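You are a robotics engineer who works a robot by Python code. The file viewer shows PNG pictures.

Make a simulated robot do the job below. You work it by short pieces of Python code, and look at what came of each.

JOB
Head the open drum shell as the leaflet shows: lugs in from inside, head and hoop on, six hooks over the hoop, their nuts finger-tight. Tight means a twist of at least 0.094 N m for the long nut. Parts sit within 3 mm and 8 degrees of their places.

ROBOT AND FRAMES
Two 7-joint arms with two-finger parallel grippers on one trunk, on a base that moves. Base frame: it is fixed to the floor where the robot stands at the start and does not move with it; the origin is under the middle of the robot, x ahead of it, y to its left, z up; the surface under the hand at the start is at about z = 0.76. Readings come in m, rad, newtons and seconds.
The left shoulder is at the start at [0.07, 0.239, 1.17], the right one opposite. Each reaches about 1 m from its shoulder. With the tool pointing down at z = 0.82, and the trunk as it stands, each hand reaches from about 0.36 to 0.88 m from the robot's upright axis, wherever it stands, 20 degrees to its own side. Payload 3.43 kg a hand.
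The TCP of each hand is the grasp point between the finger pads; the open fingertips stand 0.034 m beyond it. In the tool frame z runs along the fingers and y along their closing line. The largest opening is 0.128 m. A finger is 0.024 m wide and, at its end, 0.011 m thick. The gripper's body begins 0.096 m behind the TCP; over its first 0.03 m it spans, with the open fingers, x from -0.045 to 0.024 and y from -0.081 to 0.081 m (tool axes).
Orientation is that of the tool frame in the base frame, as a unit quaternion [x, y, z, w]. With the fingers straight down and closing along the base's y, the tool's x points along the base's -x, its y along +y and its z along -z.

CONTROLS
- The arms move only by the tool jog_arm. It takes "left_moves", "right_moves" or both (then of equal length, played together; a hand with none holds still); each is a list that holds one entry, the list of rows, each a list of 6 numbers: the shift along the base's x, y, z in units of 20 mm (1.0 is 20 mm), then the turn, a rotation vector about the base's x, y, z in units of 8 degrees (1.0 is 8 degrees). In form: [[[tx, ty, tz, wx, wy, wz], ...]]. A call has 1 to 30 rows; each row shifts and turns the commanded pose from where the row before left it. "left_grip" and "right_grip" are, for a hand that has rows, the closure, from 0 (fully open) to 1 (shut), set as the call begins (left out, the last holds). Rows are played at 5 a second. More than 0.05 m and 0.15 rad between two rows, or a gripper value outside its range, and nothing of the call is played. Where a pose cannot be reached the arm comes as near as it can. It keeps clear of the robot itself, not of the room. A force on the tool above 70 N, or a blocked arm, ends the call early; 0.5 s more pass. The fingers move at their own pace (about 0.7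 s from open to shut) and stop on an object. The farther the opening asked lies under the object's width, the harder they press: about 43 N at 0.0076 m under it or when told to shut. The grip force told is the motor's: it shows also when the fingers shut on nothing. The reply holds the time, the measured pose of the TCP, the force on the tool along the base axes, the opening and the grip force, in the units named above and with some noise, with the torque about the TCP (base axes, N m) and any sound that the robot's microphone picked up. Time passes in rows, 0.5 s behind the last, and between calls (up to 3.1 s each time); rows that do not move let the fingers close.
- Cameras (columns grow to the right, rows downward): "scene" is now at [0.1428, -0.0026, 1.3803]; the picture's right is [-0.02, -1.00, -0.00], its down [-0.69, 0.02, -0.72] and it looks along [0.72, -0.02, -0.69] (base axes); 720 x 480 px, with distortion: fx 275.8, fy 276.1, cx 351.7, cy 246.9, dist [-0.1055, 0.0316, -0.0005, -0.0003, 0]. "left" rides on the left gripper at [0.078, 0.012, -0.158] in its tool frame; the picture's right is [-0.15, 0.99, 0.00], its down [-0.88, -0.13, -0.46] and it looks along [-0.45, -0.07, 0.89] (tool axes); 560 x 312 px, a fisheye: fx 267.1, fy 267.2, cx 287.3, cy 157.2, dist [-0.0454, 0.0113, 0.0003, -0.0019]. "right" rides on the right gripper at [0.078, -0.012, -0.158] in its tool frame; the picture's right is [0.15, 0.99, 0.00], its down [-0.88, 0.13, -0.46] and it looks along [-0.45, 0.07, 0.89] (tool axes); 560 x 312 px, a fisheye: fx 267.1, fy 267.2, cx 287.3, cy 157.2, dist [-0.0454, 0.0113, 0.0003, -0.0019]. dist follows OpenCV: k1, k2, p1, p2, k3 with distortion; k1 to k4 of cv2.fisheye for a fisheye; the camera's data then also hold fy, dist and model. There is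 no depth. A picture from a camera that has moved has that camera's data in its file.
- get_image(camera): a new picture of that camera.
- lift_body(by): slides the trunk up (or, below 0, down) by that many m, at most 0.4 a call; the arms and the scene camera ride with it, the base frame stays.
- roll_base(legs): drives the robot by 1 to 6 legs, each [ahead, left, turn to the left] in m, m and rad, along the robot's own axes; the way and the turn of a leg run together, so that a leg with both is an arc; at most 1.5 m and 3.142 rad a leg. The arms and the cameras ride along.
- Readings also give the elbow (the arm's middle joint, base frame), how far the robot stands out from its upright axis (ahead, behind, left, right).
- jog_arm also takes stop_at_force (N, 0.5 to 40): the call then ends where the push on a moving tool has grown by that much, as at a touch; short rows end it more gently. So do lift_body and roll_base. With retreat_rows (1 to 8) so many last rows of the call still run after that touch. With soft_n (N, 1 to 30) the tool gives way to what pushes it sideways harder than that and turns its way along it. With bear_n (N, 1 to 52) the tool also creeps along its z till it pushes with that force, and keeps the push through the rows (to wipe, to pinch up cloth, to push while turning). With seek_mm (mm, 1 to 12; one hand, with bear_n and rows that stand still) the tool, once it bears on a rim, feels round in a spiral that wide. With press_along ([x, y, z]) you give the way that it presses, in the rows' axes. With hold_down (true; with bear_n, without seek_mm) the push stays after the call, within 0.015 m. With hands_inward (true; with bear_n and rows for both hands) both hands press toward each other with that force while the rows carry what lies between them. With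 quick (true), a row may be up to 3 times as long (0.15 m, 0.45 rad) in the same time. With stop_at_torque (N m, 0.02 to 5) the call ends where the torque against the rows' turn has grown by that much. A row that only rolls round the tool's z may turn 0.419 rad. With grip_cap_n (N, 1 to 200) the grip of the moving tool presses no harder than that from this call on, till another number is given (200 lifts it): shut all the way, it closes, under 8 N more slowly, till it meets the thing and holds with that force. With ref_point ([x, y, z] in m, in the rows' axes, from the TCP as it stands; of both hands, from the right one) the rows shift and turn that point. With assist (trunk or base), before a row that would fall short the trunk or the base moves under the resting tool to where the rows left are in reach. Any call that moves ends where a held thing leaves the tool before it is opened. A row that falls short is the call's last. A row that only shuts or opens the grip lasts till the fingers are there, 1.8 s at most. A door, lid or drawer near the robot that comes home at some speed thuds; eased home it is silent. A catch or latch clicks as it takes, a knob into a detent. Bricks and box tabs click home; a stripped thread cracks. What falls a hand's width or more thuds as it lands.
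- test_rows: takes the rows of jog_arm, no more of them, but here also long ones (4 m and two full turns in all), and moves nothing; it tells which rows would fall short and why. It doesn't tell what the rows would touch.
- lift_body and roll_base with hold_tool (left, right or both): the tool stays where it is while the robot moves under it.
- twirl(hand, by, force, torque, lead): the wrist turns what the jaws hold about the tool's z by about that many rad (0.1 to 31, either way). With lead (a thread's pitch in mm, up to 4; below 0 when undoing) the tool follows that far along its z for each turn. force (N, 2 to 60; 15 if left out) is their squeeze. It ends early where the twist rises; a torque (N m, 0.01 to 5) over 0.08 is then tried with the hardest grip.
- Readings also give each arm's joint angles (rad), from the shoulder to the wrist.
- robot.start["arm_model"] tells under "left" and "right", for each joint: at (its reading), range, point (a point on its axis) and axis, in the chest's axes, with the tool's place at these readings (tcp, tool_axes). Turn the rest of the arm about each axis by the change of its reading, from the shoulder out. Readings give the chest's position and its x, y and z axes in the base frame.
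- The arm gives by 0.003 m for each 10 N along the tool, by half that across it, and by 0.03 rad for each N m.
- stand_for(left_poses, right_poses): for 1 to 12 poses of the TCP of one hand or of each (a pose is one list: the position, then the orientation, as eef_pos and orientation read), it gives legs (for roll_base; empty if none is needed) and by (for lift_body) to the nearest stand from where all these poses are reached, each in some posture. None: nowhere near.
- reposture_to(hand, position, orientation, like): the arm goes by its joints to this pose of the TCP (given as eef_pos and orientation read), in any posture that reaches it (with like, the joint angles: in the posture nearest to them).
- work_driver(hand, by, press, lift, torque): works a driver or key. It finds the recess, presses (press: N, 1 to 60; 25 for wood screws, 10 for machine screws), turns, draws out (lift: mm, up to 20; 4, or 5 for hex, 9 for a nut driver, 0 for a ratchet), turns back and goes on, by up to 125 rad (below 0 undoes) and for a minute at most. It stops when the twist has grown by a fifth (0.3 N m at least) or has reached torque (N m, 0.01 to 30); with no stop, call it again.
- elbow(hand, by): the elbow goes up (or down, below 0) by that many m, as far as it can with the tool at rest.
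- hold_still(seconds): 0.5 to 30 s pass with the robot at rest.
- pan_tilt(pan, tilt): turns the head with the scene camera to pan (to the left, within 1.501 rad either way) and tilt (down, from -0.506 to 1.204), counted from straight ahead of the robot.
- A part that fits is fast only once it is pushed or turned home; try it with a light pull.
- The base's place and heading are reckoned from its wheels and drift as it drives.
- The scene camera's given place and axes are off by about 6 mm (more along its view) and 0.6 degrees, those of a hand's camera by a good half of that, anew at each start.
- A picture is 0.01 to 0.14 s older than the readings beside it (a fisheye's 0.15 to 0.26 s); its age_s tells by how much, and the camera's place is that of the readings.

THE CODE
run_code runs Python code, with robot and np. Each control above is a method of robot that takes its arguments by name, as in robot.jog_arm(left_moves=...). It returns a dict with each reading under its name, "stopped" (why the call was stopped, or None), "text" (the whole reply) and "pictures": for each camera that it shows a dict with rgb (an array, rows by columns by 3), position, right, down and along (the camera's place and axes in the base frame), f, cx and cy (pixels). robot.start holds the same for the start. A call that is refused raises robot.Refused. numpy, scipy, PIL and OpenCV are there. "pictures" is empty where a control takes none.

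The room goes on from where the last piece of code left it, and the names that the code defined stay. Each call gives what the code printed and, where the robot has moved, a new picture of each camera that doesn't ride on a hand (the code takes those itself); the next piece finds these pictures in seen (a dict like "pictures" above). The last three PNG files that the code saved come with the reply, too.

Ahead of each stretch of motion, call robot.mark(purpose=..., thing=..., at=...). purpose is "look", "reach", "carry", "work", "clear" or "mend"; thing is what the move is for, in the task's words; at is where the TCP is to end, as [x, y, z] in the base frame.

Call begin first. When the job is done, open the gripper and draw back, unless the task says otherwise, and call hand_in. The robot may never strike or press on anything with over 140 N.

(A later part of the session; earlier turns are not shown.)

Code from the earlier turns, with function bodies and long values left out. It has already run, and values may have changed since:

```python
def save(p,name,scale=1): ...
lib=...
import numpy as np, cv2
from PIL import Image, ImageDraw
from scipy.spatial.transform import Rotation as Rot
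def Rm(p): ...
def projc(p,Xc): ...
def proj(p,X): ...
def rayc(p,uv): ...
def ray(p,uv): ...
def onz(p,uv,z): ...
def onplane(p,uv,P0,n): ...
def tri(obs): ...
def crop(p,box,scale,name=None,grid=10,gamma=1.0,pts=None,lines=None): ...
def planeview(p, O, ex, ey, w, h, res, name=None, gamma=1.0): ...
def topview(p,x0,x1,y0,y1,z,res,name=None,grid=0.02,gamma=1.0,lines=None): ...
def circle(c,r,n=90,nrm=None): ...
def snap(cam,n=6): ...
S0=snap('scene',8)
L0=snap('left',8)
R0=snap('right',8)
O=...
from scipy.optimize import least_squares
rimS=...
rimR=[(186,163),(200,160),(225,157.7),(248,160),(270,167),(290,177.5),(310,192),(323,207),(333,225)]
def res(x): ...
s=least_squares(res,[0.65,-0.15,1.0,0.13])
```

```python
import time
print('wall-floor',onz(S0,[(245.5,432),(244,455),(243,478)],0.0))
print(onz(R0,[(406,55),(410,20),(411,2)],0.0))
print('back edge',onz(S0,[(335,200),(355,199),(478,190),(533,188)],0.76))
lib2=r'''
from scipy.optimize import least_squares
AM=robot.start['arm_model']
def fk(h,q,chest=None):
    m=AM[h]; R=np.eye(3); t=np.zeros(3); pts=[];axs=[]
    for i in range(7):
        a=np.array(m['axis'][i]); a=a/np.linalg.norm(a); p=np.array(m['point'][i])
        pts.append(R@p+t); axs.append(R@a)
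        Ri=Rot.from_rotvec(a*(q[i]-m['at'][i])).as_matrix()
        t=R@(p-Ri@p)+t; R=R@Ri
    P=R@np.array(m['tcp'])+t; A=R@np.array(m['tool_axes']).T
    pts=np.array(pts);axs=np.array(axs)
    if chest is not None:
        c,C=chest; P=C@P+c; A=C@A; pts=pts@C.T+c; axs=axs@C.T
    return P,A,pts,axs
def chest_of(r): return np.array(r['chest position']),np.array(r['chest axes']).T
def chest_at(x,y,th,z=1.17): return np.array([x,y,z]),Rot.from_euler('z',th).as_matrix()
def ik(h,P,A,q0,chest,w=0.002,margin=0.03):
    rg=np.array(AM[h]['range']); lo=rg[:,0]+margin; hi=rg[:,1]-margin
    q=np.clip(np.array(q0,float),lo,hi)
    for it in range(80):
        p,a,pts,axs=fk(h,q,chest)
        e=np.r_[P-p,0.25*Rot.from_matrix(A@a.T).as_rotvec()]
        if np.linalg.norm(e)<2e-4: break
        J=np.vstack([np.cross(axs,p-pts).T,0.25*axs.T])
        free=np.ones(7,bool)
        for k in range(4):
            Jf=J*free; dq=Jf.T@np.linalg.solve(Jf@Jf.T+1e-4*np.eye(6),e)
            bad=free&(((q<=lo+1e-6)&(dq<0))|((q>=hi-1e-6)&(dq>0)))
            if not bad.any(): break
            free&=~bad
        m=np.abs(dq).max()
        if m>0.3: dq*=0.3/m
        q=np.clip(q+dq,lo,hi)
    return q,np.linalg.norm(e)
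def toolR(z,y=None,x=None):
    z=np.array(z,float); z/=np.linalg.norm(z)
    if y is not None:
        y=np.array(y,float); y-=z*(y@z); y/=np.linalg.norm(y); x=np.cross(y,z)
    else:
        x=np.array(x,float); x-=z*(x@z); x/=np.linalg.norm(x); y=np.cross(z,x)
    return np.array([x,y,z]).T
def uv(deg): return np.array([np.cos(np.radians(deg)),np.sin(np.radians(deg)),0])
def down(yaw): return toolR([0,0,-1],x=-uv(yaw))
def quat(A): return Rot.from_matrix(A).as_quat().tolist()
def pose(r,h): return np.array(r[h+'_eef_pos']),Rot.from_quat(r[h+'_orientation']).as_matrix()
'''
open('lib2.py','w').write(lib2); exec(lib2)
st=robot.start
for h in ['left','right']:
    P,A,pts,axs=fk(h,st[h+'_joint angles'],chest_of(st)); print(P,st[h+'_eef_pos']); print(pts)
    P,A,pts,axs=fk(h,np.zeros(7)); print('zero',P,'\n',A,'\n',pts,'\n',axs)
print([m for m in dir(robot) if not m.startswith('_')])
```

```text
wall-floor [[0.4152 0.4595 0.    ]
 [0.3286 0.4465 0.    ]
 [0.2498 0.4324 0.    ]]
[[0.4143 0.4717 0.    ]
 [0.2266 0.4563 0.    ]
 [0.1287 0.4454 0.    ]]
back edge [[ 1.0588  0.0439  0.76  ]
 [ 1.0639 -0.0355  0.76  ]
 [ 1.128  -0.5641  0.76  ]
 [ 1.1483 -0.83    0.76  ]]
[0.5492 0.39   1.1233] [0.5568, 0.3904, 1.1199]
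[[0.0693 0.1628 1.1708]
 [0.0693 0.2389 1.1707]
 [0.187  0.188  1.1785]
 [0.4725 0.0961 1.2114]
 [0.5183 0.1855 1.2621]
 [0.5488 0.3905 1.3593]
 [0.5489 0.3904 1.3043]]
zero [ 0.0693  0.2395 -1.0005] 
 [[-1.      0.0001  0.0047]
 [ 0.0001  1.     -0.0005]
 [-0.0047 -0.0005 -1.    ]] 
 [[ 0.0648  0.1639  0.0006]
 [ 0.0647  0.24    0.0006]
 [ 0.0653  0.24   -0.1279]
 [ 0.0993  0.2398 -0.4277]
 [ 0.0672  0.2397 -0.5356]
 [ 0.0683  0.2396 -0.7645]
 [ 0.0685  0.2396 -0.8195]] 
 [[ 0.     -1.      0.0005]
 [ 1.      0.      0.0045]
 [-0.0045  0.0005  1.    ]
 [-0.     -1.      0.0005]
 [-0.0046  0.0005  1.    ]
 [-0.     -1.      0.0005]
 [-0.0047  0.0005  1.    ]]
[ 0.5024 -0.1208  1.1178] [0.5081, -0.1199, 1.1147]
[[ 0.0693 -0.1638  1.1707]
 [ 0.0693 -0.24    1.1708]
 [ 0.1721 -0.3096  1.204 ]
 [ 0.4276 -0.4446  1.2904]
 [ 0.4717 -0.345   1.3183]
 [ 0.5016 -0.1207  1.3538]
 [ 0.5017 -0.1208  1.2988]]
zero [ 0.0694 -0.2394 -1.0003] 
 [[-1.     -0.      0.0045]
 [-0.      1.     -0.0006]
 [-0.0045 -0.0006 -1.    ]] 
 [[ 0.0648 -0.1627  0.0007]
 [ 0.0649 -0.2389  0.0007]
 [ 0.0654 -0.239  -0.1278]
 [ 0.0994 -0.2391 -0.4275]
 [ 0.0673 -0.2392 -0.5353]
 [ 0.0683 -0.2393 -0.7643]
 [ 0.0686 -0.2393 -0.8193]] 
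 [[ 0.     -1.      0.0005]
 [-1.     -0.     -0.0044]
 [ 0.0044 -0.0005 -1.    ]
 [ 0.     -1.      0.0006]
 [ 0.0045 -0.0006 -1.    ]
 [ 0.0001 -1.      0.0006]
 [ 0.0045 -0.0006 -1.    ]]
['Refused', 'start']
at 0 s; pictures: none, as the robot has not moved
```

```python
bl=np.array([0.721,0.4553,0.7664]); br=np.array([0.758,0.0388,0.7667]); e=(br-bl)/np.linalg.norm(br-bl)
n=np.array([-e[1],e[0],0]); print(n)
tr=onplane(S0,[(326.5,152)],br,e)[0]; tl=onplane(S0,[(181,163.5)],bl,e)[0]; print(tr,tl,np.linalg.norm(tr-br),np.linalg.norm(tl-bl),np.degrees(np.arctan2((tr-br)@n,tr[2]-br[2])))
print('base corner',tri([(L0,(157,14)),(R0,(352,8))]),tri([(S0,(385,463)),(R0,(312,1))]))
print('head',onz(S0,[(490,200),(515,188),(570,222),(545,236),(505,225)],0.82))
C=np.array([0.692,-0.16,0])
def best(h,P,A,chest,seeds):
    out=[]
    for q0 in seeds:
        q,e=ik(h,P,A,q0,chest)
        if e<1e-3: out.append(q)
    return out
q0=np.array([1.3,0.6,-1.3,1.5,-1.9,-1.6,0])
for bx,by,bz in[(0.1,-0.15,1.3),(0.1,-0.2,1.3),(0.1,-0.25,1.3)]:
    ch=chest_at(bx,by,0.087,bz); print('stand',bx,by,bz)
    for nm,P,yaw in [('lugA',[0.488,0.21,0.80],90),('lugA',[0.488,0.21,0.80],-90),('N6',[0.61,0.38,0.89],0)]+[('ins%d'%a,C+0.11*uv(a)+[0,0,0.99],a+180) for a in(12,72,132,192,252,312)]+[('hook%d'%a,C+0.158*uv(a)+[0,0,1.09],a+180) for a in(12,72,132,192,252,312)]:
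        r=best('left',np.array(P),down(yaw),ch,[q0+[0,0,0,0,0,0,k] for k in(-2,2)])
        print(nm,yaw%360,[np.round(q,2).tolist() for q in r[:1]],[np.round(fk('left',q,ch)[2][3],2) for q in r[:1]])
```

```text
[0.9961 0.0885 0.    ]
[1.0491 0.0648 0.9658] [0.8575 0.4676 1.0329] 0.3536010391877865 0.2997223624007788 55.73374122761429
base corner (array([0.3271, 0.0326, 0.5271]), [[-0.1, -0.3], [-0.1, 0.3]]) (array([ 0.2801, -0.0876,  0.293 ]), [[-8.2, -6.1], [-6.3, -5.7]])
head [[ 0.965  -0.5312  0.82  ]
 [ 1.0495 -0.6712  0.82  ]
 [ 0.8339 -0.7742  0.82  ]
 [ 0.7632 -0.6388  0.82  ]
 [ 0.8199 -0.5253  0.82  ]]
stand 0.1 -0.15 1.3
lugA 90 [[1.61, 0.83, -2.54, 2.08, -2.12, 0.78, -0.19]] [array([0.42, 0.42, 1.29])]
lugA 270 [[1.59, -0.37, 2.5, 2.08, -1.02, -0.79, 2.69]] [array([ 0.56, -0.01,  1.29])]
N6 0 [[0.93, -0.2, 1.15, 1.64, -0.94, -1.83, -1.3]] [array([0.5 , 0.07, 1.06])]
ins12 192 [] []
ins72 252 [] []
ins132 312 [] []
ins192 12 [[2.06, -0.16, -2.36, 1.82, -1.11, 0.69, -1.47]] [array([0.53, 0.04, 1.48])]
ins252 72 [[1.07, -0.17, -1.1, 1.39, 0.94, -1.96, 2.48]] [array([0.53, 0.03, 1.12])]
ins312 132 [] []
hook12 192 [] []
hook72 252 [] []
hook132 312 [] []
hook192 12 [] []
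hook252 72 [[1.3, -0.26, -1.14, 1.34, 1.17, -1.97, 2.62]] [array([ 0.55, -0.01,  1.21])]
hook312 132 [] []
stand 0.1 -0.2 1.3
lugA 90 [[0.39, -0.37, 0.86, 2.03, -0.59, -1.96, 0.45]] [array([ 0.33, -0.07,  0.93])]
lugA 270 [[1.49, -0.35, 2.31, 2.03, -1.09, -0.94, 2.75]] [array([ 0.56, -0.04,  1.25])]
N6 0 [[1.0, -0.11, 1.24, 1.53, -0.98, -1.77, -1.35]] [array([0.51, 0.06, 1.08])]
ins12 192 [] []
ins72 252 [] []
ins132 312 [] []
ins192 12 [[2.08, -0.08, -2.43, 1.91, -1.15, 0.63, -1.49]] [array([0.53, 0.02, 1.49])]
ins252 72 [[1.93, -0.17, -2.3, 1.51, -1.04, 0.87, -0.63]] [array([ 0.55, -0.02,  1.43])]
ins312 132 [[1.78, -0.16, -2.26, 1.1, -0.99, 1.07, 0.1]] [array([ 0.56, -0.01,  1.37])]
hook12 192 [] []
hook72 252 [] []
hook132 312 [] []
hook192 12 [] []
hook252 72 [[1.3, -0.13, -1.16, 1.47, 1.24, -1.97, 2.66]] [array([ 0.56, -0.01,  1.2 ])]
hook312 132 [] []
stand 0.1 -0.25 1.3
lugA 90 [[0.6, -0.37, 1.14, 1.97, -0.73, -1.84, 0.21]] [array([ 0.4 , -0.11,  0.97])]
lugA 270 [[1.28, -0.36, 2.01, 1.97, -1.09, -1.2, 2.87]] [array([ 0.54, -0.09,  1.17])]
N6 0 [[1.01, 0.01, 1.25, 1.4, -0.96, -1.75, -1.34]] [array([0.51, 0.06, 1.08])]
ins12 192 [] []
ins72 252 [] []
ins132 312 [] []
ins192 12 [[2.11, -0.0, -2.49, 1.98, -1.2, 0.59, -1.51]] [array([0.52, 0.01, 1.5 ])]
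ins252 72 [[1.96, -0.08, -2.34, 1.61, -1.06, 0.82, -0.64]] [array([ 0.55, -0.03,  1.44])]
ins312 132 [[1.82, -0.07, -2.29, 1.2, -1.0, 1.03, 0.09]] [array([ 0.56, -0.02,  1.39])]
hook12 192 [] []
hook72 252 [] []
hook132 312 [] []
hook192 12 [] []
hook252 72 [] []
hook312 132 [] []
at 0 s; pictures: none, as the robot has not moved
```

```python
QN=np.array([1.5,0.57,-1.45,1.6,-1.22,1.6,-1.7])
def sols(h,P,A,ch,q7s=(-2,0,2),base=QN):
    out=[]
    for k in q7s:
        q0=base.copy(); q0[6]=k
        q,e=ik(h,np.array(P,float),A,q0,ch)
        if e<1e-3 and not any(np.abs(q-o).max()<0.5 for o in out): out.append(q)
    out.sort(key=lambda q:np.linalg.norm((q-base)[:6]))
    return out
for bx,by,bz in[(0.1,-0.2,1.25),(0.12,-0.25,1.25)]:
    ch=chest_at(bx,by,0.087,bz); print('stand',bx,by,bz)
    for nm,P,yaw in [('lugA',[0.488,0.21,0.80],90),('lugA',[0.488,0.21,0.80],-90),('H6',[0.61,0.38,0.89],0),('H6',[0.61,0.38,0.89],180)]+[('ins%d'%a,C+0.11*uv(a)+[0,0,0.99],a+180) for a in(12,72,132,192,252,312)]+[('hook%d'%a,C+0.158*uv(a)+[0,0,1.09],a+180) for a in(12,72,132,192,252,312)]:
        r=sols('left',P,down(yaw),ch)
        print(nm,yaw%360,[np.round(q,2).tolist() for q in r[:1]],[np.round(fk('left',q,ch)[2][3],2) for q in r[:1]])
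print(robot.stand_for(left_poses=[list(C+0.158*uv(a)+[0,0,1.09])+quat(down(a+180)) for a in(12,72,132,192,252,312)]+[[0.61,0.38,0.89]+quat(down(0))]))
```

```text
stand 0.1 -0.2 1.25
lugA 90 [[1.17, 1.18, -1.75, 2.12, -2.01, 1.2, -0.62]] [array([0.28, 0.44, 1.17])]
lugA 270 [[1.16, 1.19, -1.74, 2.12, -2.01, 1.2, 2.52]] [array([0.28, 0.44, 1.17])]
H6 0 [[1.3, 1.2, -1.55, 1.58, -1.67, 1.35, -2.84]] [array([0.29, 0.45, 1.2 ])]
H6 180 [[1.41, 1.2, -1.69, 1.58, -1.63, 1.3, 0.31]] [array([0.29, 0.45, 1.22])]
ins12 192 [[1.58, 0.14, -1.67, 1.14, -1.52, 1.48, 1.12]] [array([0.57, 0.11, 1.25])]
ins72 252 [[1.62, 0.41, -1.73, 1.57, -1.52, 1.44, 2.32]] [array([0.54, 0.22, 1.27])]
ins132 312 [[1.49, 0.48, -1.54, 1.94, -1.64, 1.59, -2.6]] [array([0.52, 0.25, 1.22])]
ins192 12 [[1.57, 0.24, -1.65, 1.92, -1.59, 1.5, -1.34]] [array([0.56, 0.15, 1.25])]
ins252 72 [[1.6, 0.03, -1.69, 1.53, -1.53, 1.46, -0.47]] [array([0.57, 0.06, 1.26])]
ins312 132 [[1.61, -0.04, -1.73, 1.12, -1.46, 1.44, 0.22]] [array([0.57, 0.03, 1.26])]
hook12 192 [[1.7, 0.04, -1.64, 0.83, -1.43, 1.61, 0.91]] [array([0.57, 0.07, 1.31])]
hook72 252 [[1.77, 0.47, -1.7, 1.51, -1.38, 1.55, 2.2]] [array([0.52, 0.24, 1.33])]
hook132 312 [[1.62, 0.57, -1.42, 2.06, -1.44, 1.71, -2.57]] [array([0.5 , 0.28, 1.28])]
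hook192 12 [[1.73, 0.23, -1.53, 2.03, -1.39, 1.57, -1.21]] [array([0.56, 0.14, 1.32])]
hook252 72 [[1.77, -0.07, -1.62, 1.46, -1.36, 1.53, -0.45]] [array([0.56, 0.02, 1.33])]
hook312 132 [[1.74, -0.2, -1.71, 0.78, -1.32, 1.57, 0.05]] [array([ 0.56, -0.04,  1.32])]
stand 0.12 -0.25 1.25
lugA 90 [[1.15, 1.3, -1.75, 2.1, -1.98, 1.15, -0.76]] [array([0.26, 0.41, 1.19])]
lugA 270 [[1.15, 1.3, -1.74, 2.1, -1.98, 1.15, 2.39]] [array([0.26, 0.41, 1.19])]
H6 0 [[1.29, 1.26, -1.55, 1.52, -1.64, 1.33, -2.96]] [array([0.28, 0.41, 1.21])]
H6 180 [[1.39, 1.26, -1.68, 1.52, -1.61, 1.29, 0.18]] [array([0.29, 0.41, 1.22])]
ins12 192 [[1.58, 0.27, -1.67, 1.31, -1.53, 1.48, 1.15]] [array([0.58, 0.12, 1.25])]
ins72 252 [[1.62, 0.53, -1.72, 1.67, -1.54, 1.45, 2.3]] [array([0.53, 0.22, 1.27])]
ins132 312 [[1.48, 0.61, -1.53, 2.04, -1.64, 1.6, -2.63]] [array([0.51, 0.24, 1.22])]
ins192 12 [[1.57, 0.37, -1.64, 2.06, -1.6, 1.51, -1.33]] [array([0.56, 0.15, 1.25])]
ins252 72 [[1.6, 0.15, -1.69, 1.7, -1.55, 1.46, -0.43]] [array([0.59, 0.06, 1.26])]
ins312 132 [[1.62, 0.1, -1.73, 1.32, -1.48, 1.44, 0.28]] [array([0.59, 0.04, 1.27])]
hook12 192 [[1.71, 0.19, -1.64, 1.04, -1.43, 1.61, 0.97]] [array([0.58, 0.08, 1.31])]
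hook72 252 [[1.78, 0.59, -1.69, 1.61, -1.4, 1.56, 2.17]] [array([0.51, 0.24, 1.32])]
hook132 312 [[1.62, 0.7, -1.41, 2.14, -1.43, 1.72, -2.61]] [array([0.49, 0.28, 1.27])]
hook192 12 [[1.73, 0.35, -1.52, 2.16, -1.38, 1.57, -1.2]] [array([0.56, 0.14, 1.32])]
hook252 72 [[1.77, 0.06, -1.62, 1.64, -1.37, 1.52, -0.4]] [array([0.58, 0.02, 1.34])]
hook312 132 [[1.76, -0.03, -1.71, 1.06, -1.33, 1.54, 0.15]] [array([ 0.59, -0.01,  1.33])]
{'stopped': None, 'text': 'legs: [[0.15, -0.225, 0.0], [0.0, 0.0, -0.262]]\nby: 0.0', 'legs': [[0.15, -0.225, 0.0], [0.0, 0.0, -0.262]], 'by': 0.0, 'pictures': {}}
at 0 s; pictures: scene
```

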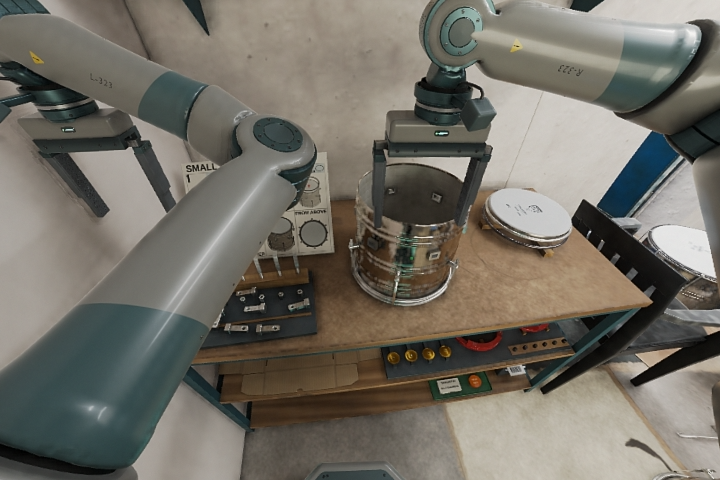

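```python
LOG=[]
def show(r,hs=('left','right')):
    LOG.append(r); global last
    last=r
    s='t=%.1f stop=%s'%(r.get('clock',-1),r.get('stopped'))
    for h in hs:
        P,A=pose(r,h)
        s+='\n %s P=%s z=%s x=%s F=%s T=%s w=%.4f gf=%.1f q=%s elb=%s'%(h,P,np.round(A[:,2],3),np.round(A[:,0],3),r[h+'_ft_force'],r[h+'_ft_torque'],r[h+'_gripper_width'],r[h+'_gripper_force'],r[h+'_joint angles'],r[h+'_elbow'])
    print(s)
robot.mark(purpose='reach',thing='lugs on the tray and the drum shell (stand clear of the wall)',at=[0.64,0.13,1.2])
r=robot.lift_body(by=0.08); show(r)
r=robot.roll_base(legs=[[0.12,-0.31,0.092]]); show(r); print(r['text'])
```

```text
t=1.7 stop=None
 left P=[0.5556 0.3904 1.1995] z=[-0.004  0.    -1.   ] x=[-1.     0.002  0.004] F=[-0.5, 0.5, -0.2] T=[-0.01, 0.01, -0.02] w=0.1281 gf=0.1 q=[1.634, -0.408, 1.129, 1.78, -1.735, -2.012, -1.422] elb=[0.4739, 0.0947, 1.2898]
 right P=[ 0.509  -0.1225  1.1934] z=[-0.004  0.004 -1.   ] x=[-1.    -0.     0.004] F=[-0.1, -0.5, 0.5] T=[0.04, -0.02, -0.01] w=0.1281 gf=0.0 q=[1.881, 0.574, -1.452, 1.967, -1.218, 1.728, -1.705] elb=[0.4264, -0.444, 1.367]
t=4.6 stop=None
 left P=[0.644  0.145  1.1999] z=[-0.     0.002 -1.   ] x=[-0.996 -0.094 -0.   ] F=[0.0, 0.3, -0.4] T=[-0.02, -0.03, 0.0] w=0.1281 gf=0.1 q=[1.635, -0.407, 1.129, 1.78, -1.737, -2.014, -1.422] elb=[0.5926, -0.1565, 1.2904]
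 right P=[ 0.6473 -0.3689  1.1948] z=[-0.002 -0.    -1.   ] x=[-0.996 -0.094  0.002] F=[0.6, 0.5, -0.9] T=[0.0, -0.03, 0.03] w=0.1281 gf=0.0 q=[1.881, 0.574, -1.452, 1.967, -1.216, 1.728, -1.705] elb=[0.5992, -0.6999, 1.3686]
clock: 4.6
left_eef_pos: [0.644, 0.145, 1.1999]
left_orientation: [-0.047, 0.999, 0.001, 0.0]
left_ft_force: [0.0, 0.3, -0.4]
left_ft_torque: [-0.02, -0.03, 0.0]
left_gripper_width: 0.1281
left_gripper_force: 0.1
left_joint angles: [1.635, -0.407, 1.129, 1.78, -1.737, -2.014, -1.422]
left_elbow: [0.5926, -0.1565, 1.2904]
right_eef_pos: [0.6473, -0.3689, 1.1948]
right_orientation: [-0.047, 0.999, 0.0, -0.001]
right_ft_force: [0.6, 0.5, -0.9]
right_ft_torque: [0.0, -0.03, 0.03]
right_gripper_width: 0.1281
right_gripper_force: 0.0
right_joint angles: [1.881, 0.574, -1.452, 1.967, -1.216, 1.728, -1.705]
right_elbow: [0.5992, -0.6999, 1.3686]
trunk travel left (down, up): [-0.729, 0.211]
robot x, y, heading: [0.1291, -0.2968, 0.1]
stands out: [0.6, 0.299, 0.471, 0.516]
chest position: [0.1359, -0.2958, 1.2486]
chest axes: [[0.9955, 0.0949, -0.0042], [-0.0949, 0.9955, 0.0002], [0.0042, 0.0002, 1.0]]
head pan, tilt: [-0.021, 0.761]
at 5 s; pictures: scene
```

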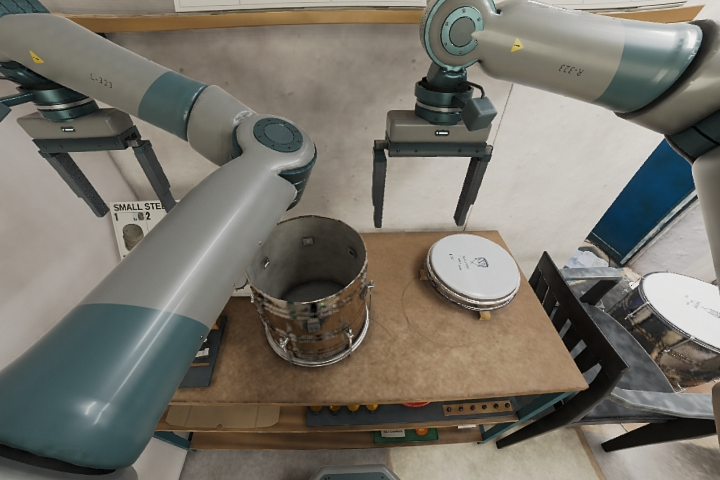

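```python
S1=snap('scene',8); L1=snap('left',8); R1=snap('right',8)
crop(S1,(230,200,390,380),6,'a.png',gamma=0.8)
crop(L1,(0,0,560,312),2.5,'b.png',grid=20,gamma=0.8)
crop(R1,(0,0,560,312),2.5,'c.png',grid=20,gamma=0.8)
ch=chest_of(last)
cam=np.array([0.60,0.235,1.12])
A=toolR([0.5*0.996,0.5*0.09,-0.866],x=[-1,-0.09,0])
P=cam-A@np.array([0.078,0.012,-0.158]); print(P)
qs=np.array(last['left_joint angles'])
for base in [QN,np.array([1.5,0.57,-1.45,1.6,1.92,-1.6,0])]:
    for q in sols('left',P,A,ch,base=base):
        print(np.round(q,2))
        for t in np.linspace(0,1,7):
            p,a,pts,_=fk('left',qs+(q-qs)*t,ch); print('   ',np.round(p,2),np.round(a[:,2],2),np.round(pts[3],2),np.round(pts[5],2))
```

```text
[0.747  0.2362 1.0222]
[ 1.45  1.22 -1.48  1.81 -1.92  1.13 -2.49]
    [0.64 0.15 1.2 ] [ 0. -0. -1.] [ 0.59 -0.15  1.29] [0.64 0.15 1.44]
    [0.53 0.35 1.4 ] [-0.16  0.79 -0.6 ] [ 0.61 -0.05  1.29] [0.57 0.17 1.55]
    [0.41 0.32 1.68] [-0.5   0.81  0.29] [0.59 0.06 1.28] [0.53 0.13 1.61]
    [0.47 0.1  1.82] [-0.37  0.08  0.93] [0.56 0.15 1.27] [0.56 0.08 1.6 ]
    [ 0.7  -0.07  1.7 ] [ 0.33 -0.58  0.74] [0.5  0.23 1.26] [0.62 0.07 1.53]
    [ 0.86 -0.    1.36] [ 0.85 -0.51 -0.12] [0.42 0.31 1.24] [0.66 0.12 1.39]
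    [0.75 0.24 1.02] [ 0.5   0.05 -0.87] [0.32 0.36 1.23] [0.63 0.23 1.23]
[ 1.48  1.22 -1.52  1.81  1.22 -1.12  0.66]
    [0.64 0.15 1.2 ] [ 0. -0. -1.] [ 0.59 -0.15  1.29] [0.64 0.15 1.44]
    [0.66 0.3  1.38] [ 0.41  0.55 -0.73] [ 0.61 -0.05  1.29] [0.56 0.17 1.55]
    [0.66 0.32 1.58] [ 0.57  0.81 -0.14] [0.59 0.05 1.29] [0.53 0.13 1.61]
    [0.73 0.22 1.67] [0.73 0.63 0.25] [0.56 0.15 1.28] [0.55 0.07 1.61]
    [0.84 0.14 1.56] [0.93 0.34 0.12] [0.5  0.23 1.26] [0.62 0.06 1.53]
    [0.87 0.16 1.3 ] [ 0.9   0.18 -0.4 ] [0.42 0.31 1.25] [0.66 0.12 1.39]
    [0.75 0.24 1.02] [ 0.5   0.04 -0.87] [0.32 0.36 1.23] [0.63 0.23 1.23]
at 5 s; pictures: a.png, b.png, c.png
```

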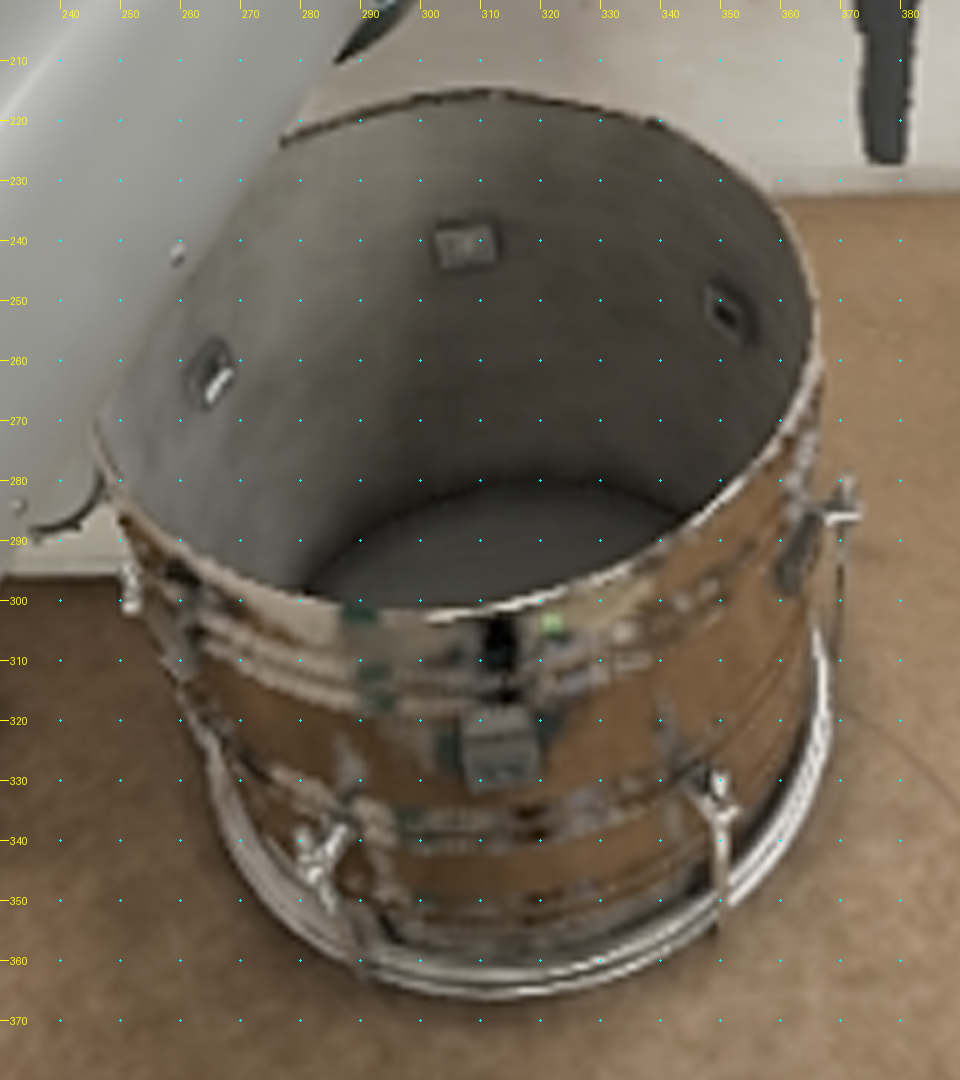

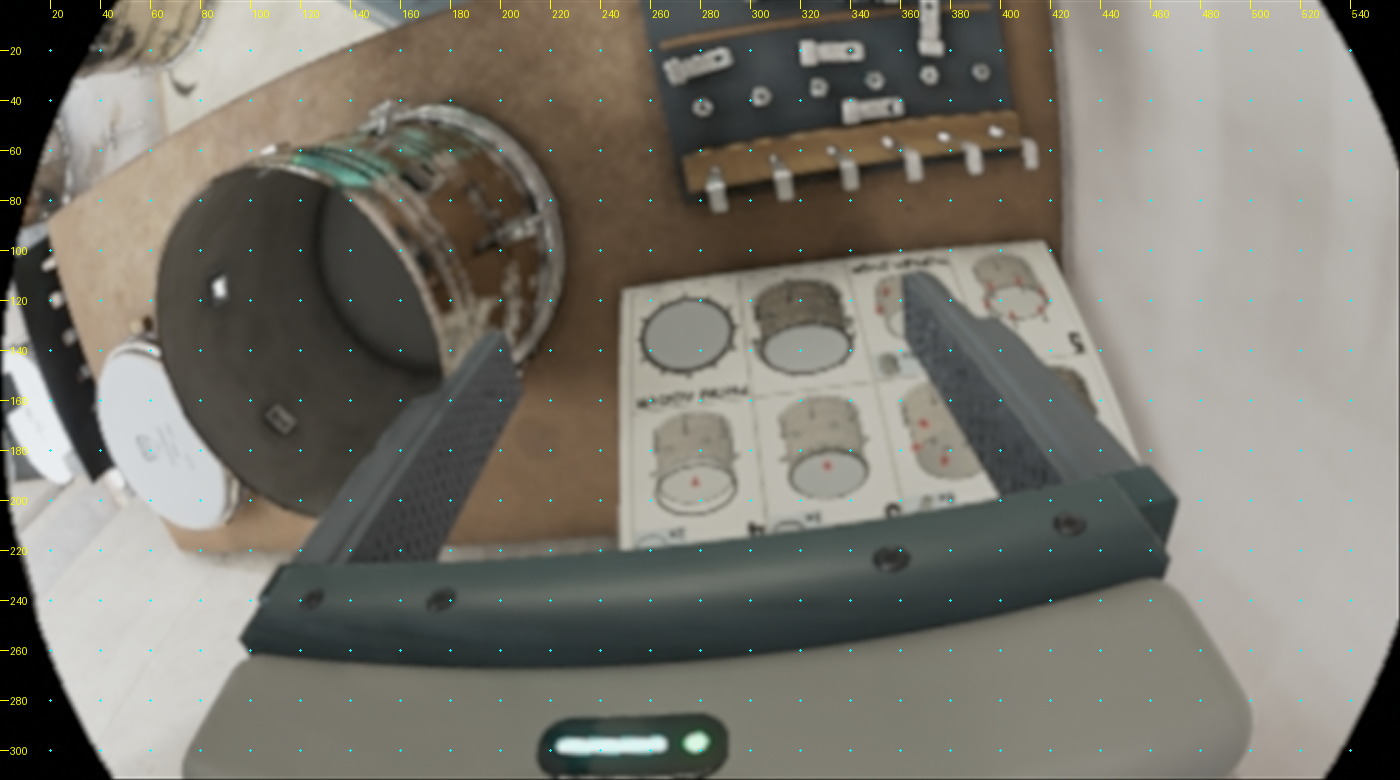

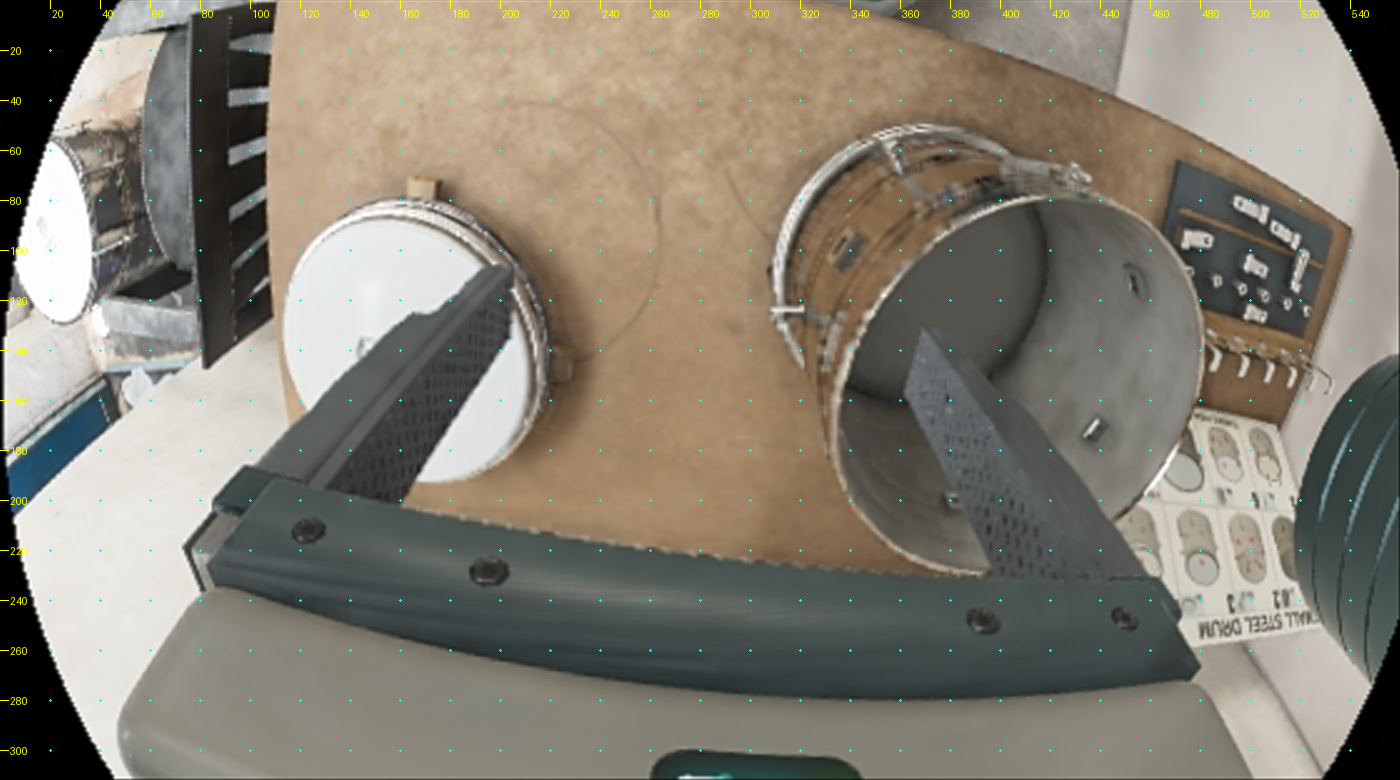

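```python
lib3=r'''
from scipy.spatial.transform import Slerp
def rows_from(poses):
    out=[]
    for (p0,a0),(p1,a1) in zip(poses[:-1],poses[1:]):
        out.append(list((p1-p0)/0.02)+list(Rot.from_matrix(a1@a0.T).as_rotvec()/np.radians(8)))
    return [[float(v) for v in r] for r in out]
def path(P0,A0,wps,step=0.04,rstep=0.14,blend=0.03,ease=True,nmin=1):
    """wps: list of (P,A or None or ('yaw',deg)); returns list of poses, corners rounded"""
    Ps=[np.array(P0,float)];As=[A0]; dense=[(Ps[0],A0)]; s=[0.0]
    for P,A in wps:
        P=np.array(P,float); Pp,Ap=Ps[-1],As[-1]
        if A is None: rv=np.zeros(3)
        elif isinstance(A,tuple): rv=np.array([0,0,np.radians(A[1])])
        else: rv=Rot.from_matrix(A@Ap.T).as_rotvec()
        L=max(np.linalg.norm(P-Pp)/step,np.linalg.norm(rv)/rstep,1e-6); n=max(2,int(L*20))
        s0=s[-1]
        for k in range(1,n+1):
            t=k/n; dense.append((Pp+(P-Pp)*t,Rot.from_rotvec(rv*t).as_matrix()@Ap)); s.append(s0+L*t)
        Ps.append(P);As.append(dense[-1][1])
    s=np.array(s); DP=np.array([d[0] for d in dense]); sl=Slerp(s,Rot.from_matrix([d[1] for d in dense]))
    T=s[-1]
    if ease and T>1.5:
        N=max(nmin,int(np.ceil(T+1.0))); w=np.ones(N); w[0]=0.55; w[-1]=0.45
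    else:
        N=max(nmin,int(np.ceil(T-1e-6)),1); w=np.ones(N)
    u=np.r_[0,np.cumsum(w)]/w.sum()*T; u[-1]=T
    out=[]
    for x in u:
        b=min(blend/step,x,T-x); xs=np.linspace(x-b,x+b,9)
        P=np.array([np.interp(xs,s,DP[:,k]).mean() for k in range(3)])
        out.append((P,sl(min(max(x,0),T)).as_matrix()))
    return out
'''
open('lib3.py','w').write(lib3); exec(lib3)
ps=[robot.get_image(camera='left')['pictures']['left'] for i in range(5)]
for p in ps: print(p['position'],p['along'])
P0,A0=pose(last,'left')
pp=path(P0,A0,[(P,A),([0.49,0.22,0.92],down(90))],step=0.049,rstep=0.149)
print(len(pp))
print(robot.test_rows(left_moves=[rows_from(pp)])['text'])
pp=path(P0,A0,[(P,A),([0.55,0.2,1.12],down(5)),([0.69,-0.16,1.12],down(5))],step=0.049,rstep=0.149)
print(len(pp))
t=robot.test_rows(left_moves=[rows_from(pp)]); print(t)
```

```text
[0.5676 0.1499 1.358 ] [ 0.4552 -0.024  -0.89  ]
[0.5676 0.1499 1.358 ] [ 0.4552 -0.024  -0.89  ]
[0.5676 0.1499 1.358 ] [ 0.4552 -0.024  -0.89  ]
[0.5676 0.1499 1.358 ] [ 0.4552 -0.024  -0.89  ]
[0.5676 0.1499 1.358 ] [ 0.4552 -0.024  -0.89  ]
18
every row is in reach
20
{'stopped': None, 'text': 'left hand would fall short: row 12, 13, 14, 15, 16, 17, 18, 19 (row 12: joint 2, 6 at its end (1 is at the shoulder); short by 0.03 m and 0.0 rad; another posture of the arm reaches the last pose; with assist the robot looks for a place from which the rows are in reach)', 'left hand would fall short': 'row 12, 13, 14, 15, 16, 17, 18, 19 (row 12: joint 2, 6 at its end (1 is at the shoulder); short by 0.03 m and 0.0 rad; another posture of the arm reaches the last pose; with assist the robot looks for a place from which the rows are in reach)', 'pictures': {}}
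at 5 s; pictures: scene
```

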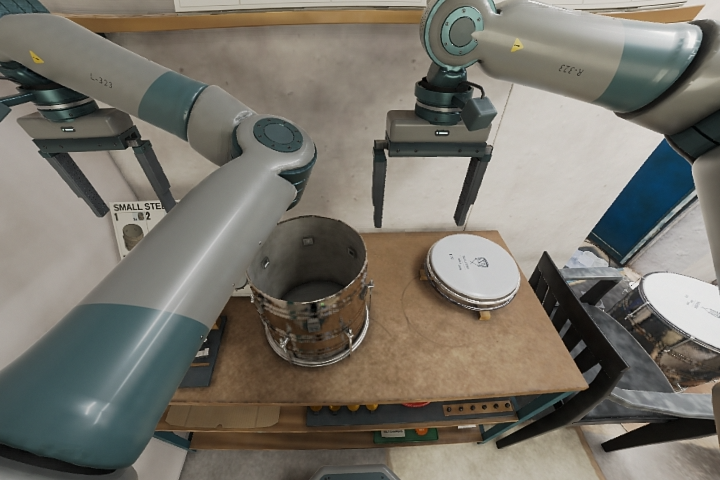

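```python
def jpath(h,qa,qb,ch,n=9,pr=True):
    Pa=fk(h,qa,ch)[0];Pb=fk(h,qb,ch)[0]; dev=0
    for t in np.linspace(0,1,n):
        p,a,pts,_=fk(h,qa+(qb-qa)*t,ch)
        u=np.clip((p-Pa)@(Pb-Pa)/max((Pb-Pa)@(Pb-Pa),1e-9),0,1); d=np.linalg.norm(p-Pa-u*(Pb-Pa)); dev=max(dev,d)
        if pr: print('   ',np.round(p,2),np.round(a[:,2],2),'elb',np.round(pts[3],2),'wr',np.round(pts[5],2),'dev %.2f'%d)
    return dev
Al=A.copy(); Pl=P.copy()
ql=sols('left',Pl,Al,ch,base=np.array([1.1,1.0,-1.0,1.7,1.0,-1.4,0.5]))[0]; print(ql)
# intermediate: elbow down, tool pitched forward
Am=toolR([0.8,0.15,-0.6],x=[-1,-0.15,0]); Pm=np.array([0.60,0.16,1.37])+0.236*Am[:,2]
qm,e=ik('left',Pm,Am,np.array([0.9,0.4,-0.1,1.8,0.0,-1.8,0.0]),ch); print(qm,e,Pm)
jpath('left',qs,qm,ch); print(); jpath('left',qm,ql,ch)
```

```text
[ 1.1878  1.1922 -1.1288  1.8048  1.1656 -1.2447  0.6016]
[ 0.9479  0.4379  0.0895  1.9564  0.3958 -1.9762  0.0531] 2.887451511179863e-06 [0.7867 0.195  1.23  ]
    [0.64 0.15 1.2 ] [ 0. -0. -1.] elb [ 0.59 -0.15  1.29] wr [0.64 0.15 1.44] dev 0.00
    [0.67 0.2  1.21] [ 0.19  0.11 -0.97] elb [ 0.6  -0.11  1.26] wr [0.62 0.17 1.44] dev 0.04
    [0.69 0.25 1.23] [ 0.35  0.25 -0.9 ] elb [ 0.61 -0.07  1.22] wr [0.6  0.19 1.44] dev 0.09
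    [0.7  0.29 1.25] [ 0.49  0.36 -0.8 ] elb [ 0.6  -0.03  1.19] wr [0.59 0.2  1.44] dev 0.12
    [0.72 0.3  1.28] [ 0.6   0.43 -0.68] elb [0.59 0.01 1.16] wr [0.58 0.2  1.44] dev 0.13
    [0.74 0.3  1.3 ] [ 0.69  0.44 -0.57] elb [0.58 0.05 1.12] wr [0.58 0.2  1.43] dev 0.13
    [0.76 0.28 1.3 ] [ 0.77  0.39 -0.51] elb [0.55 0.09 1.1 ] wr [0.58 0.19 1.42] dev 0.11
    [0.78 0.24 1.28] [ 0.81  0.28 -0.52] elb [0.52 0.13 1.07] wr [0.59 0.17 1.4 ] dev 0.07
    [0.79 0.2  1.23] [ 0.79  0.15 -0.59] elb [0.49 0.16 1.05] wr [0.6  0.16 1.37] dev 0.00

    [0.79 0.2  1.23] [ 0.79  0.15 -0.59] elb [0.49 0.16 1.05] wr [0.6  0.16 1.37] dev 0.00
    [0.8  0.18 1.24] [ 0.81  0.14 -0.57] elb [0.48 0.19 1.07] wr [0.61 0.14 1.38] dev 0.03
    [0.82 0.16 1.24] [ 0.81  0.13 -0.57] elb [0.47 0.22 1.09] wr [0.62 0.13 1.37] dev 0.04
    [0.82 0.15 1.22] [ 0.79  0.11 -0.6 ] elb [0.45 0.25 1.11] wr [0.63 0.13 1.36] dev 0.06
    [0.82 0.15 1.19] [ 0.76  0.09 -0.64] elb [0.43 0.28 1.13] wr [0.64 0.13 1.34] dev 0.06
    [0.82 0.16 1.15] [ 0.71  0.08 -0.7 ] elb [0.41 0.3  1.14] wr [0.65 0.14 1.32] dev 0.06
    [0.8  0.18 1.11] [ 0.65  0.07 -0.76] elb [0.38 0.32 1.16] wr [0.65 0.16 1.29] dev 0.05
    [0.78 0.2  1.07] [ 0.58  0.06 -0.82] elb [0.35 0.34 1.18] wr [0.64 0.19 1.26] dev 0.03
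    [0.75 0.24 1.02] [ 0.5   0.05 -0.87] elb [0.32 0.35 1.19] wr [0.63 0.23 1.23] dev 0.00
at 5 s; pictures: none, as the robot has not moved
```

```python
Pl=np.array([0.742,0.215,1.02])
ql=sols('left',Pl,Al,ch,base=np.array([1.1,1.0,-1.0,1.7,1.0,-1.4,0.5]))[0]
robot.mark(purpose='look',thing='leaflet',at=Pl.tolist())
r=robot.reposture_to(hand='left',position=Pm.tolist(),orientation=quat(Am),like=qm.tolist()); show(r,['left'])
r=robot.reposture_to(hand='left',position=Pl.tolist(),orientation=quat(Al),like=ql.tolist()); show(r,['left'])
L2=snap('left',10); S2=snap('scene',8)
crop(L2,(0,0,560,312),2.5,'a.png',grid=20)
up=np.array([0.8575,0.4676,1.0329])-bl; up/=np.linalg.norm(up)
planeview(L2,bl+up*0.31-e*0.015 if False else bl+up*0.31-(br-bl)/np.linalg.norm(br-bl)*0.015,(br-bl)/np.linalg.norm(br-bl),-up,0.45,0.33,0.0003,'b.png')
```

```text
Traceback (most recent call last):
  File "code12", line 5, in <module>
    r=robot.reposture_to(hand='left',position=Pm.tolist(),orientation=quat(Am),like=qm.tolist()); show(r,['left'])
Refused: it found no way there; nothing moved
at 5 s; pictures: scene
```

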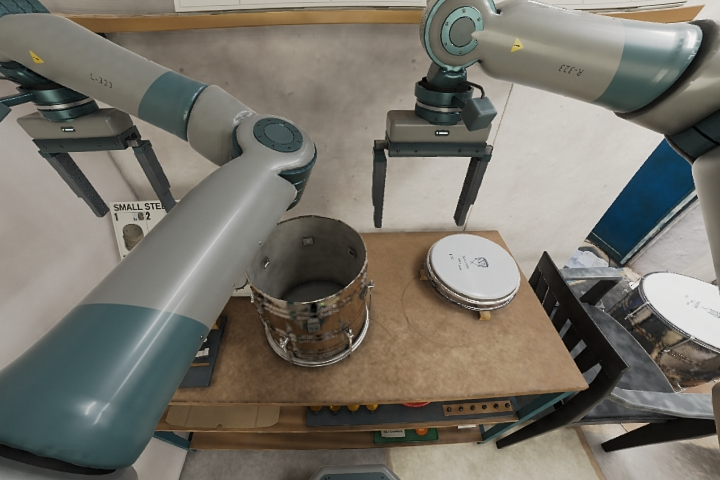

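```python
Am=toolR([0.88,0.15,-0.42],x=[-1,-0.15,0]); Pm=np.array([0.60,0.16,1.35])+0.236*Am[:,2]
qm,e_=ik('left',Pm,Am,np.array([0.9,0.5,-0.1,1.8,0.1,-1.7,0.0]),ch); print(qm,e_,Pm)
jpath('left',qs,qm,ch); print(); jpath('left',qm,ql,ch)
try:
    r=robot.reposture_to(hand='left',position=Pm.tolist(),orientation=quat(Am),like=qm.tolist()); show(r,['left'])
except robot.Refused as ex: print('refused',ex)
```

```text
[ 0.8993  0.4265  0.1067  1.9721  0.3785 -1.7531  0.046 ] 8.220305647946107e-07 [0.8105 0.1959 1.2495]
    [0.64 0.15 1.2 ] [ 0. -0. -1.] elb [ 0.59 -0.15  1.29] wr [0.64 0.15 1.44] dev 0.00
    [0.66 0.21 1.21] [ 0.19  0.14 -0.97] elb [ 0.6  -0.11  1.26] wr [0.62 0.17 1.43] dev 0.05
    [0.68 0.26 1.22] [ 0.34  0.29 -0.89] elb [ 0.61 -0.07  1.22] wr [0.6  0.19 1.43] dev 0.10
    [0.7  0.3  1.25] [ 0.48  0.43 -0.77] elb [ 0.6  -0.03  1.18] wr [0.59 0.2  1.43] dev 0.13
    [0.72 0.32 1.28] [ 0.59  0.51 -0.62] elb [0.59 0.01 1.15] wr [0.58 0.2  1.43] dev 0.15
    [0.75 0.32 1.3 ] [ 0.7   0.52 -0.49] elb [0.57 0.05 1.11] wr [0.58 0.2  1.42] dev 0.15
    [0.77 0.3  1.31] [ 0.8   0.46 -0.39] elb [0.55 0.09 1.08] wr [0.59 0.19 1.4 ] dev 0.12
    [0.8  0.25 1.29] [ 0.87  0.33 -0.37] elb [0.52 0.13 1.05] wr [0.59 0.17 1.38] dev 0.07
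    [0.81 0.2  1.25] [ 0.89  0.15 -0.43] elb [0.48 0.16 1.03] wr [0.6  0.16 1.35] dev 0.00

    [0.81 0.2  1.25] [ 0.89  0.15 -0.43] elb [0.48 0.16 1.03] wr [0.6  0.16 1.35] dev 0.00
    [0.82 0.17 1.26] [ 0.9   0.11 -0.42] elb [0.48 0.19 1.05] wr [0.61 0.14 1.36] dev 0.03
    [0.83 0.15 1.25] [ 0.89  0.08 -0.45] elb [0.46 0.22 1.08] wr [0.62 0.13 1.36] dev 0.06
    [0.84 0.13 1.23] [ 0.87  0.05 -0.5 ] elb [0.45 0.25 1.1 ] wr [0.63 0.12 1.35] dev 0.07
    [0.83 0.13 1.2 ] [ 0.82  0.04 -0.57] elb [0.43 0.27 1.12] wr [0.64 0.12 1.33] dev 0.08
    [0.82 0.14 1.16] [ 0.76  0.03 -0.64] elb [0.41 0.3  1.14] wr [0.64 0.13 1.31] dev 0.08
    [0.81 0.15 1.11] [ 0.69  0.04 -0.72] elb [0.38 0.32 1.16] wr [0.64 0.15 1.29] dev 0.06
    [0.78 0.18 1.07] [ 0.6   0.04 -0.8 ] elb [0.35 0.33 1.17] wr [0.64 0.17 1.26] dev 0.04
    [0.74 0.21 1.02] [ 0.5   0.05 -0.87] elb [0.32 0.35 1.19] wr [0.62 0.2  1.22] dev 0.00
t=9.4 stop=stopped (left hand): the force on the tool passed its limit at 75 N (the readings are from after the stop); the commanded pose is now the measured one
 left P=[0.8518 0.1799 1.4247] z=[0.729 0.677 0.098] x=[-0.221  0.369 -0.903] F=[2.5, -1.8, 4.1] T=[0.1, 0.3, 0.01] w=0.1281 gf=0.0 q=[1.335, 0.66, -0.742, 1.841, -0.211, -1.642, 0.428] elb=[0.5002, 0.2261, 1.1889]
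at 9 s; hardest force stop 75 N; pictures: scene
```

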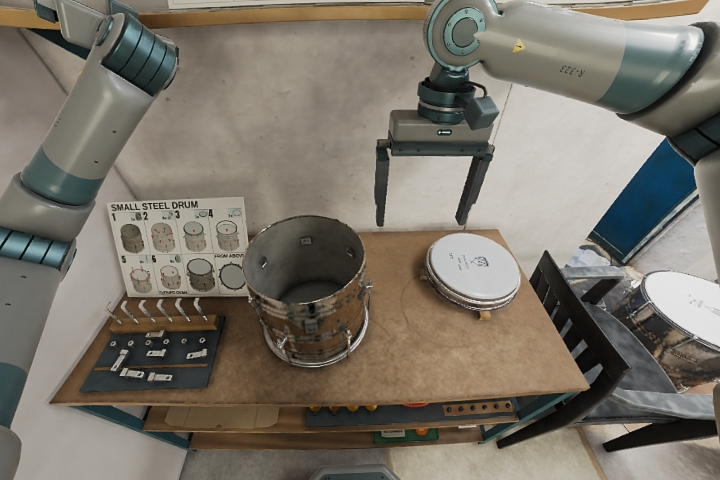

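```python
print(last['text'])
S2=snap('scene',8); L2=snap('left',6)
a=crop(S1,(0,0,720,120),2.2,grid=20); b=crop(S2,(0,0,720,120),2.2,grid=20)
im=Image.new('RGB',(a.width,a.height*2)); im.paste(a,(0,0)); im.paste(b,(0,a.height)); im.save('a.png')
crop(L2,(0,0,560,312),2.5,'b.png',grid=20)
crop(S2,(70,190,260,400),6,'c.png',grid=10)
print(S1['position'],S2['position'],L2['position'])
```

```text
clock: 9.4
left_eef_pos: [0.8518, 0.1799, 1.4247]
left_orientation: [-0.105, 0.663, 0.413, 0.615]
left_ft_force: [2.5, -1.8, 4.1]
left_ft_torque: [0.1, 0.3, 0.01]
left_gripper_width: 0.1281
left_gripper_force: 0.0
left_joint angles: [1.335, 0.66, -0.742, 1.841, -0.211, -1.642, 0.428]
left_elbow: [0.5002, 0.2261, 1.1889]
right_eef_pos: [0.6574, -0.3769, 1.1903]
right_orientation: [-0.046, 0.999, 0.005, -0.006]
right_ft_force: [1.2, -0.7, 0.2]
right_ft_torque: [0.09, 0.06, -0.01]
right_gripper_width: 0.1281
right_gripper_force: 0.0
right_joint angles: [1.881, 0.579, -1.452, 1.958, -1.215, 1.73, -1.714]
right_elbow: [0.5982, -0.6992, 1.3646]
trunk travel left (down, up): [-0.73, 0.21]
robot x, y, heading: [0.1323, -0.2953, 0.096]
stands out: [0.835, 0.299, 0.565, 0.525]
chest position: [0.1435, -0.304, 1.2468]
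chest axes: [[0.9954, 0.0959, -0.0088], [-0.0958, 0.9954, 0.006], [0.0093, -0.0051, 0.9999]]
head pan, tilt: [-0.023, 0.761]
stops so far: 1, the hardest at 75 N
stopped (left hand): the force on the tool passed its limit at 75 N (the readings are from after the stop); the commanded pose is now the measured one
[ 0.2729 -0.2849  1.4598] [ 0.2812 -0.2933  1.4564] [0.711  0.1086 1.3444]
at 9 s; pictures: a.png, b.png, c.png
```

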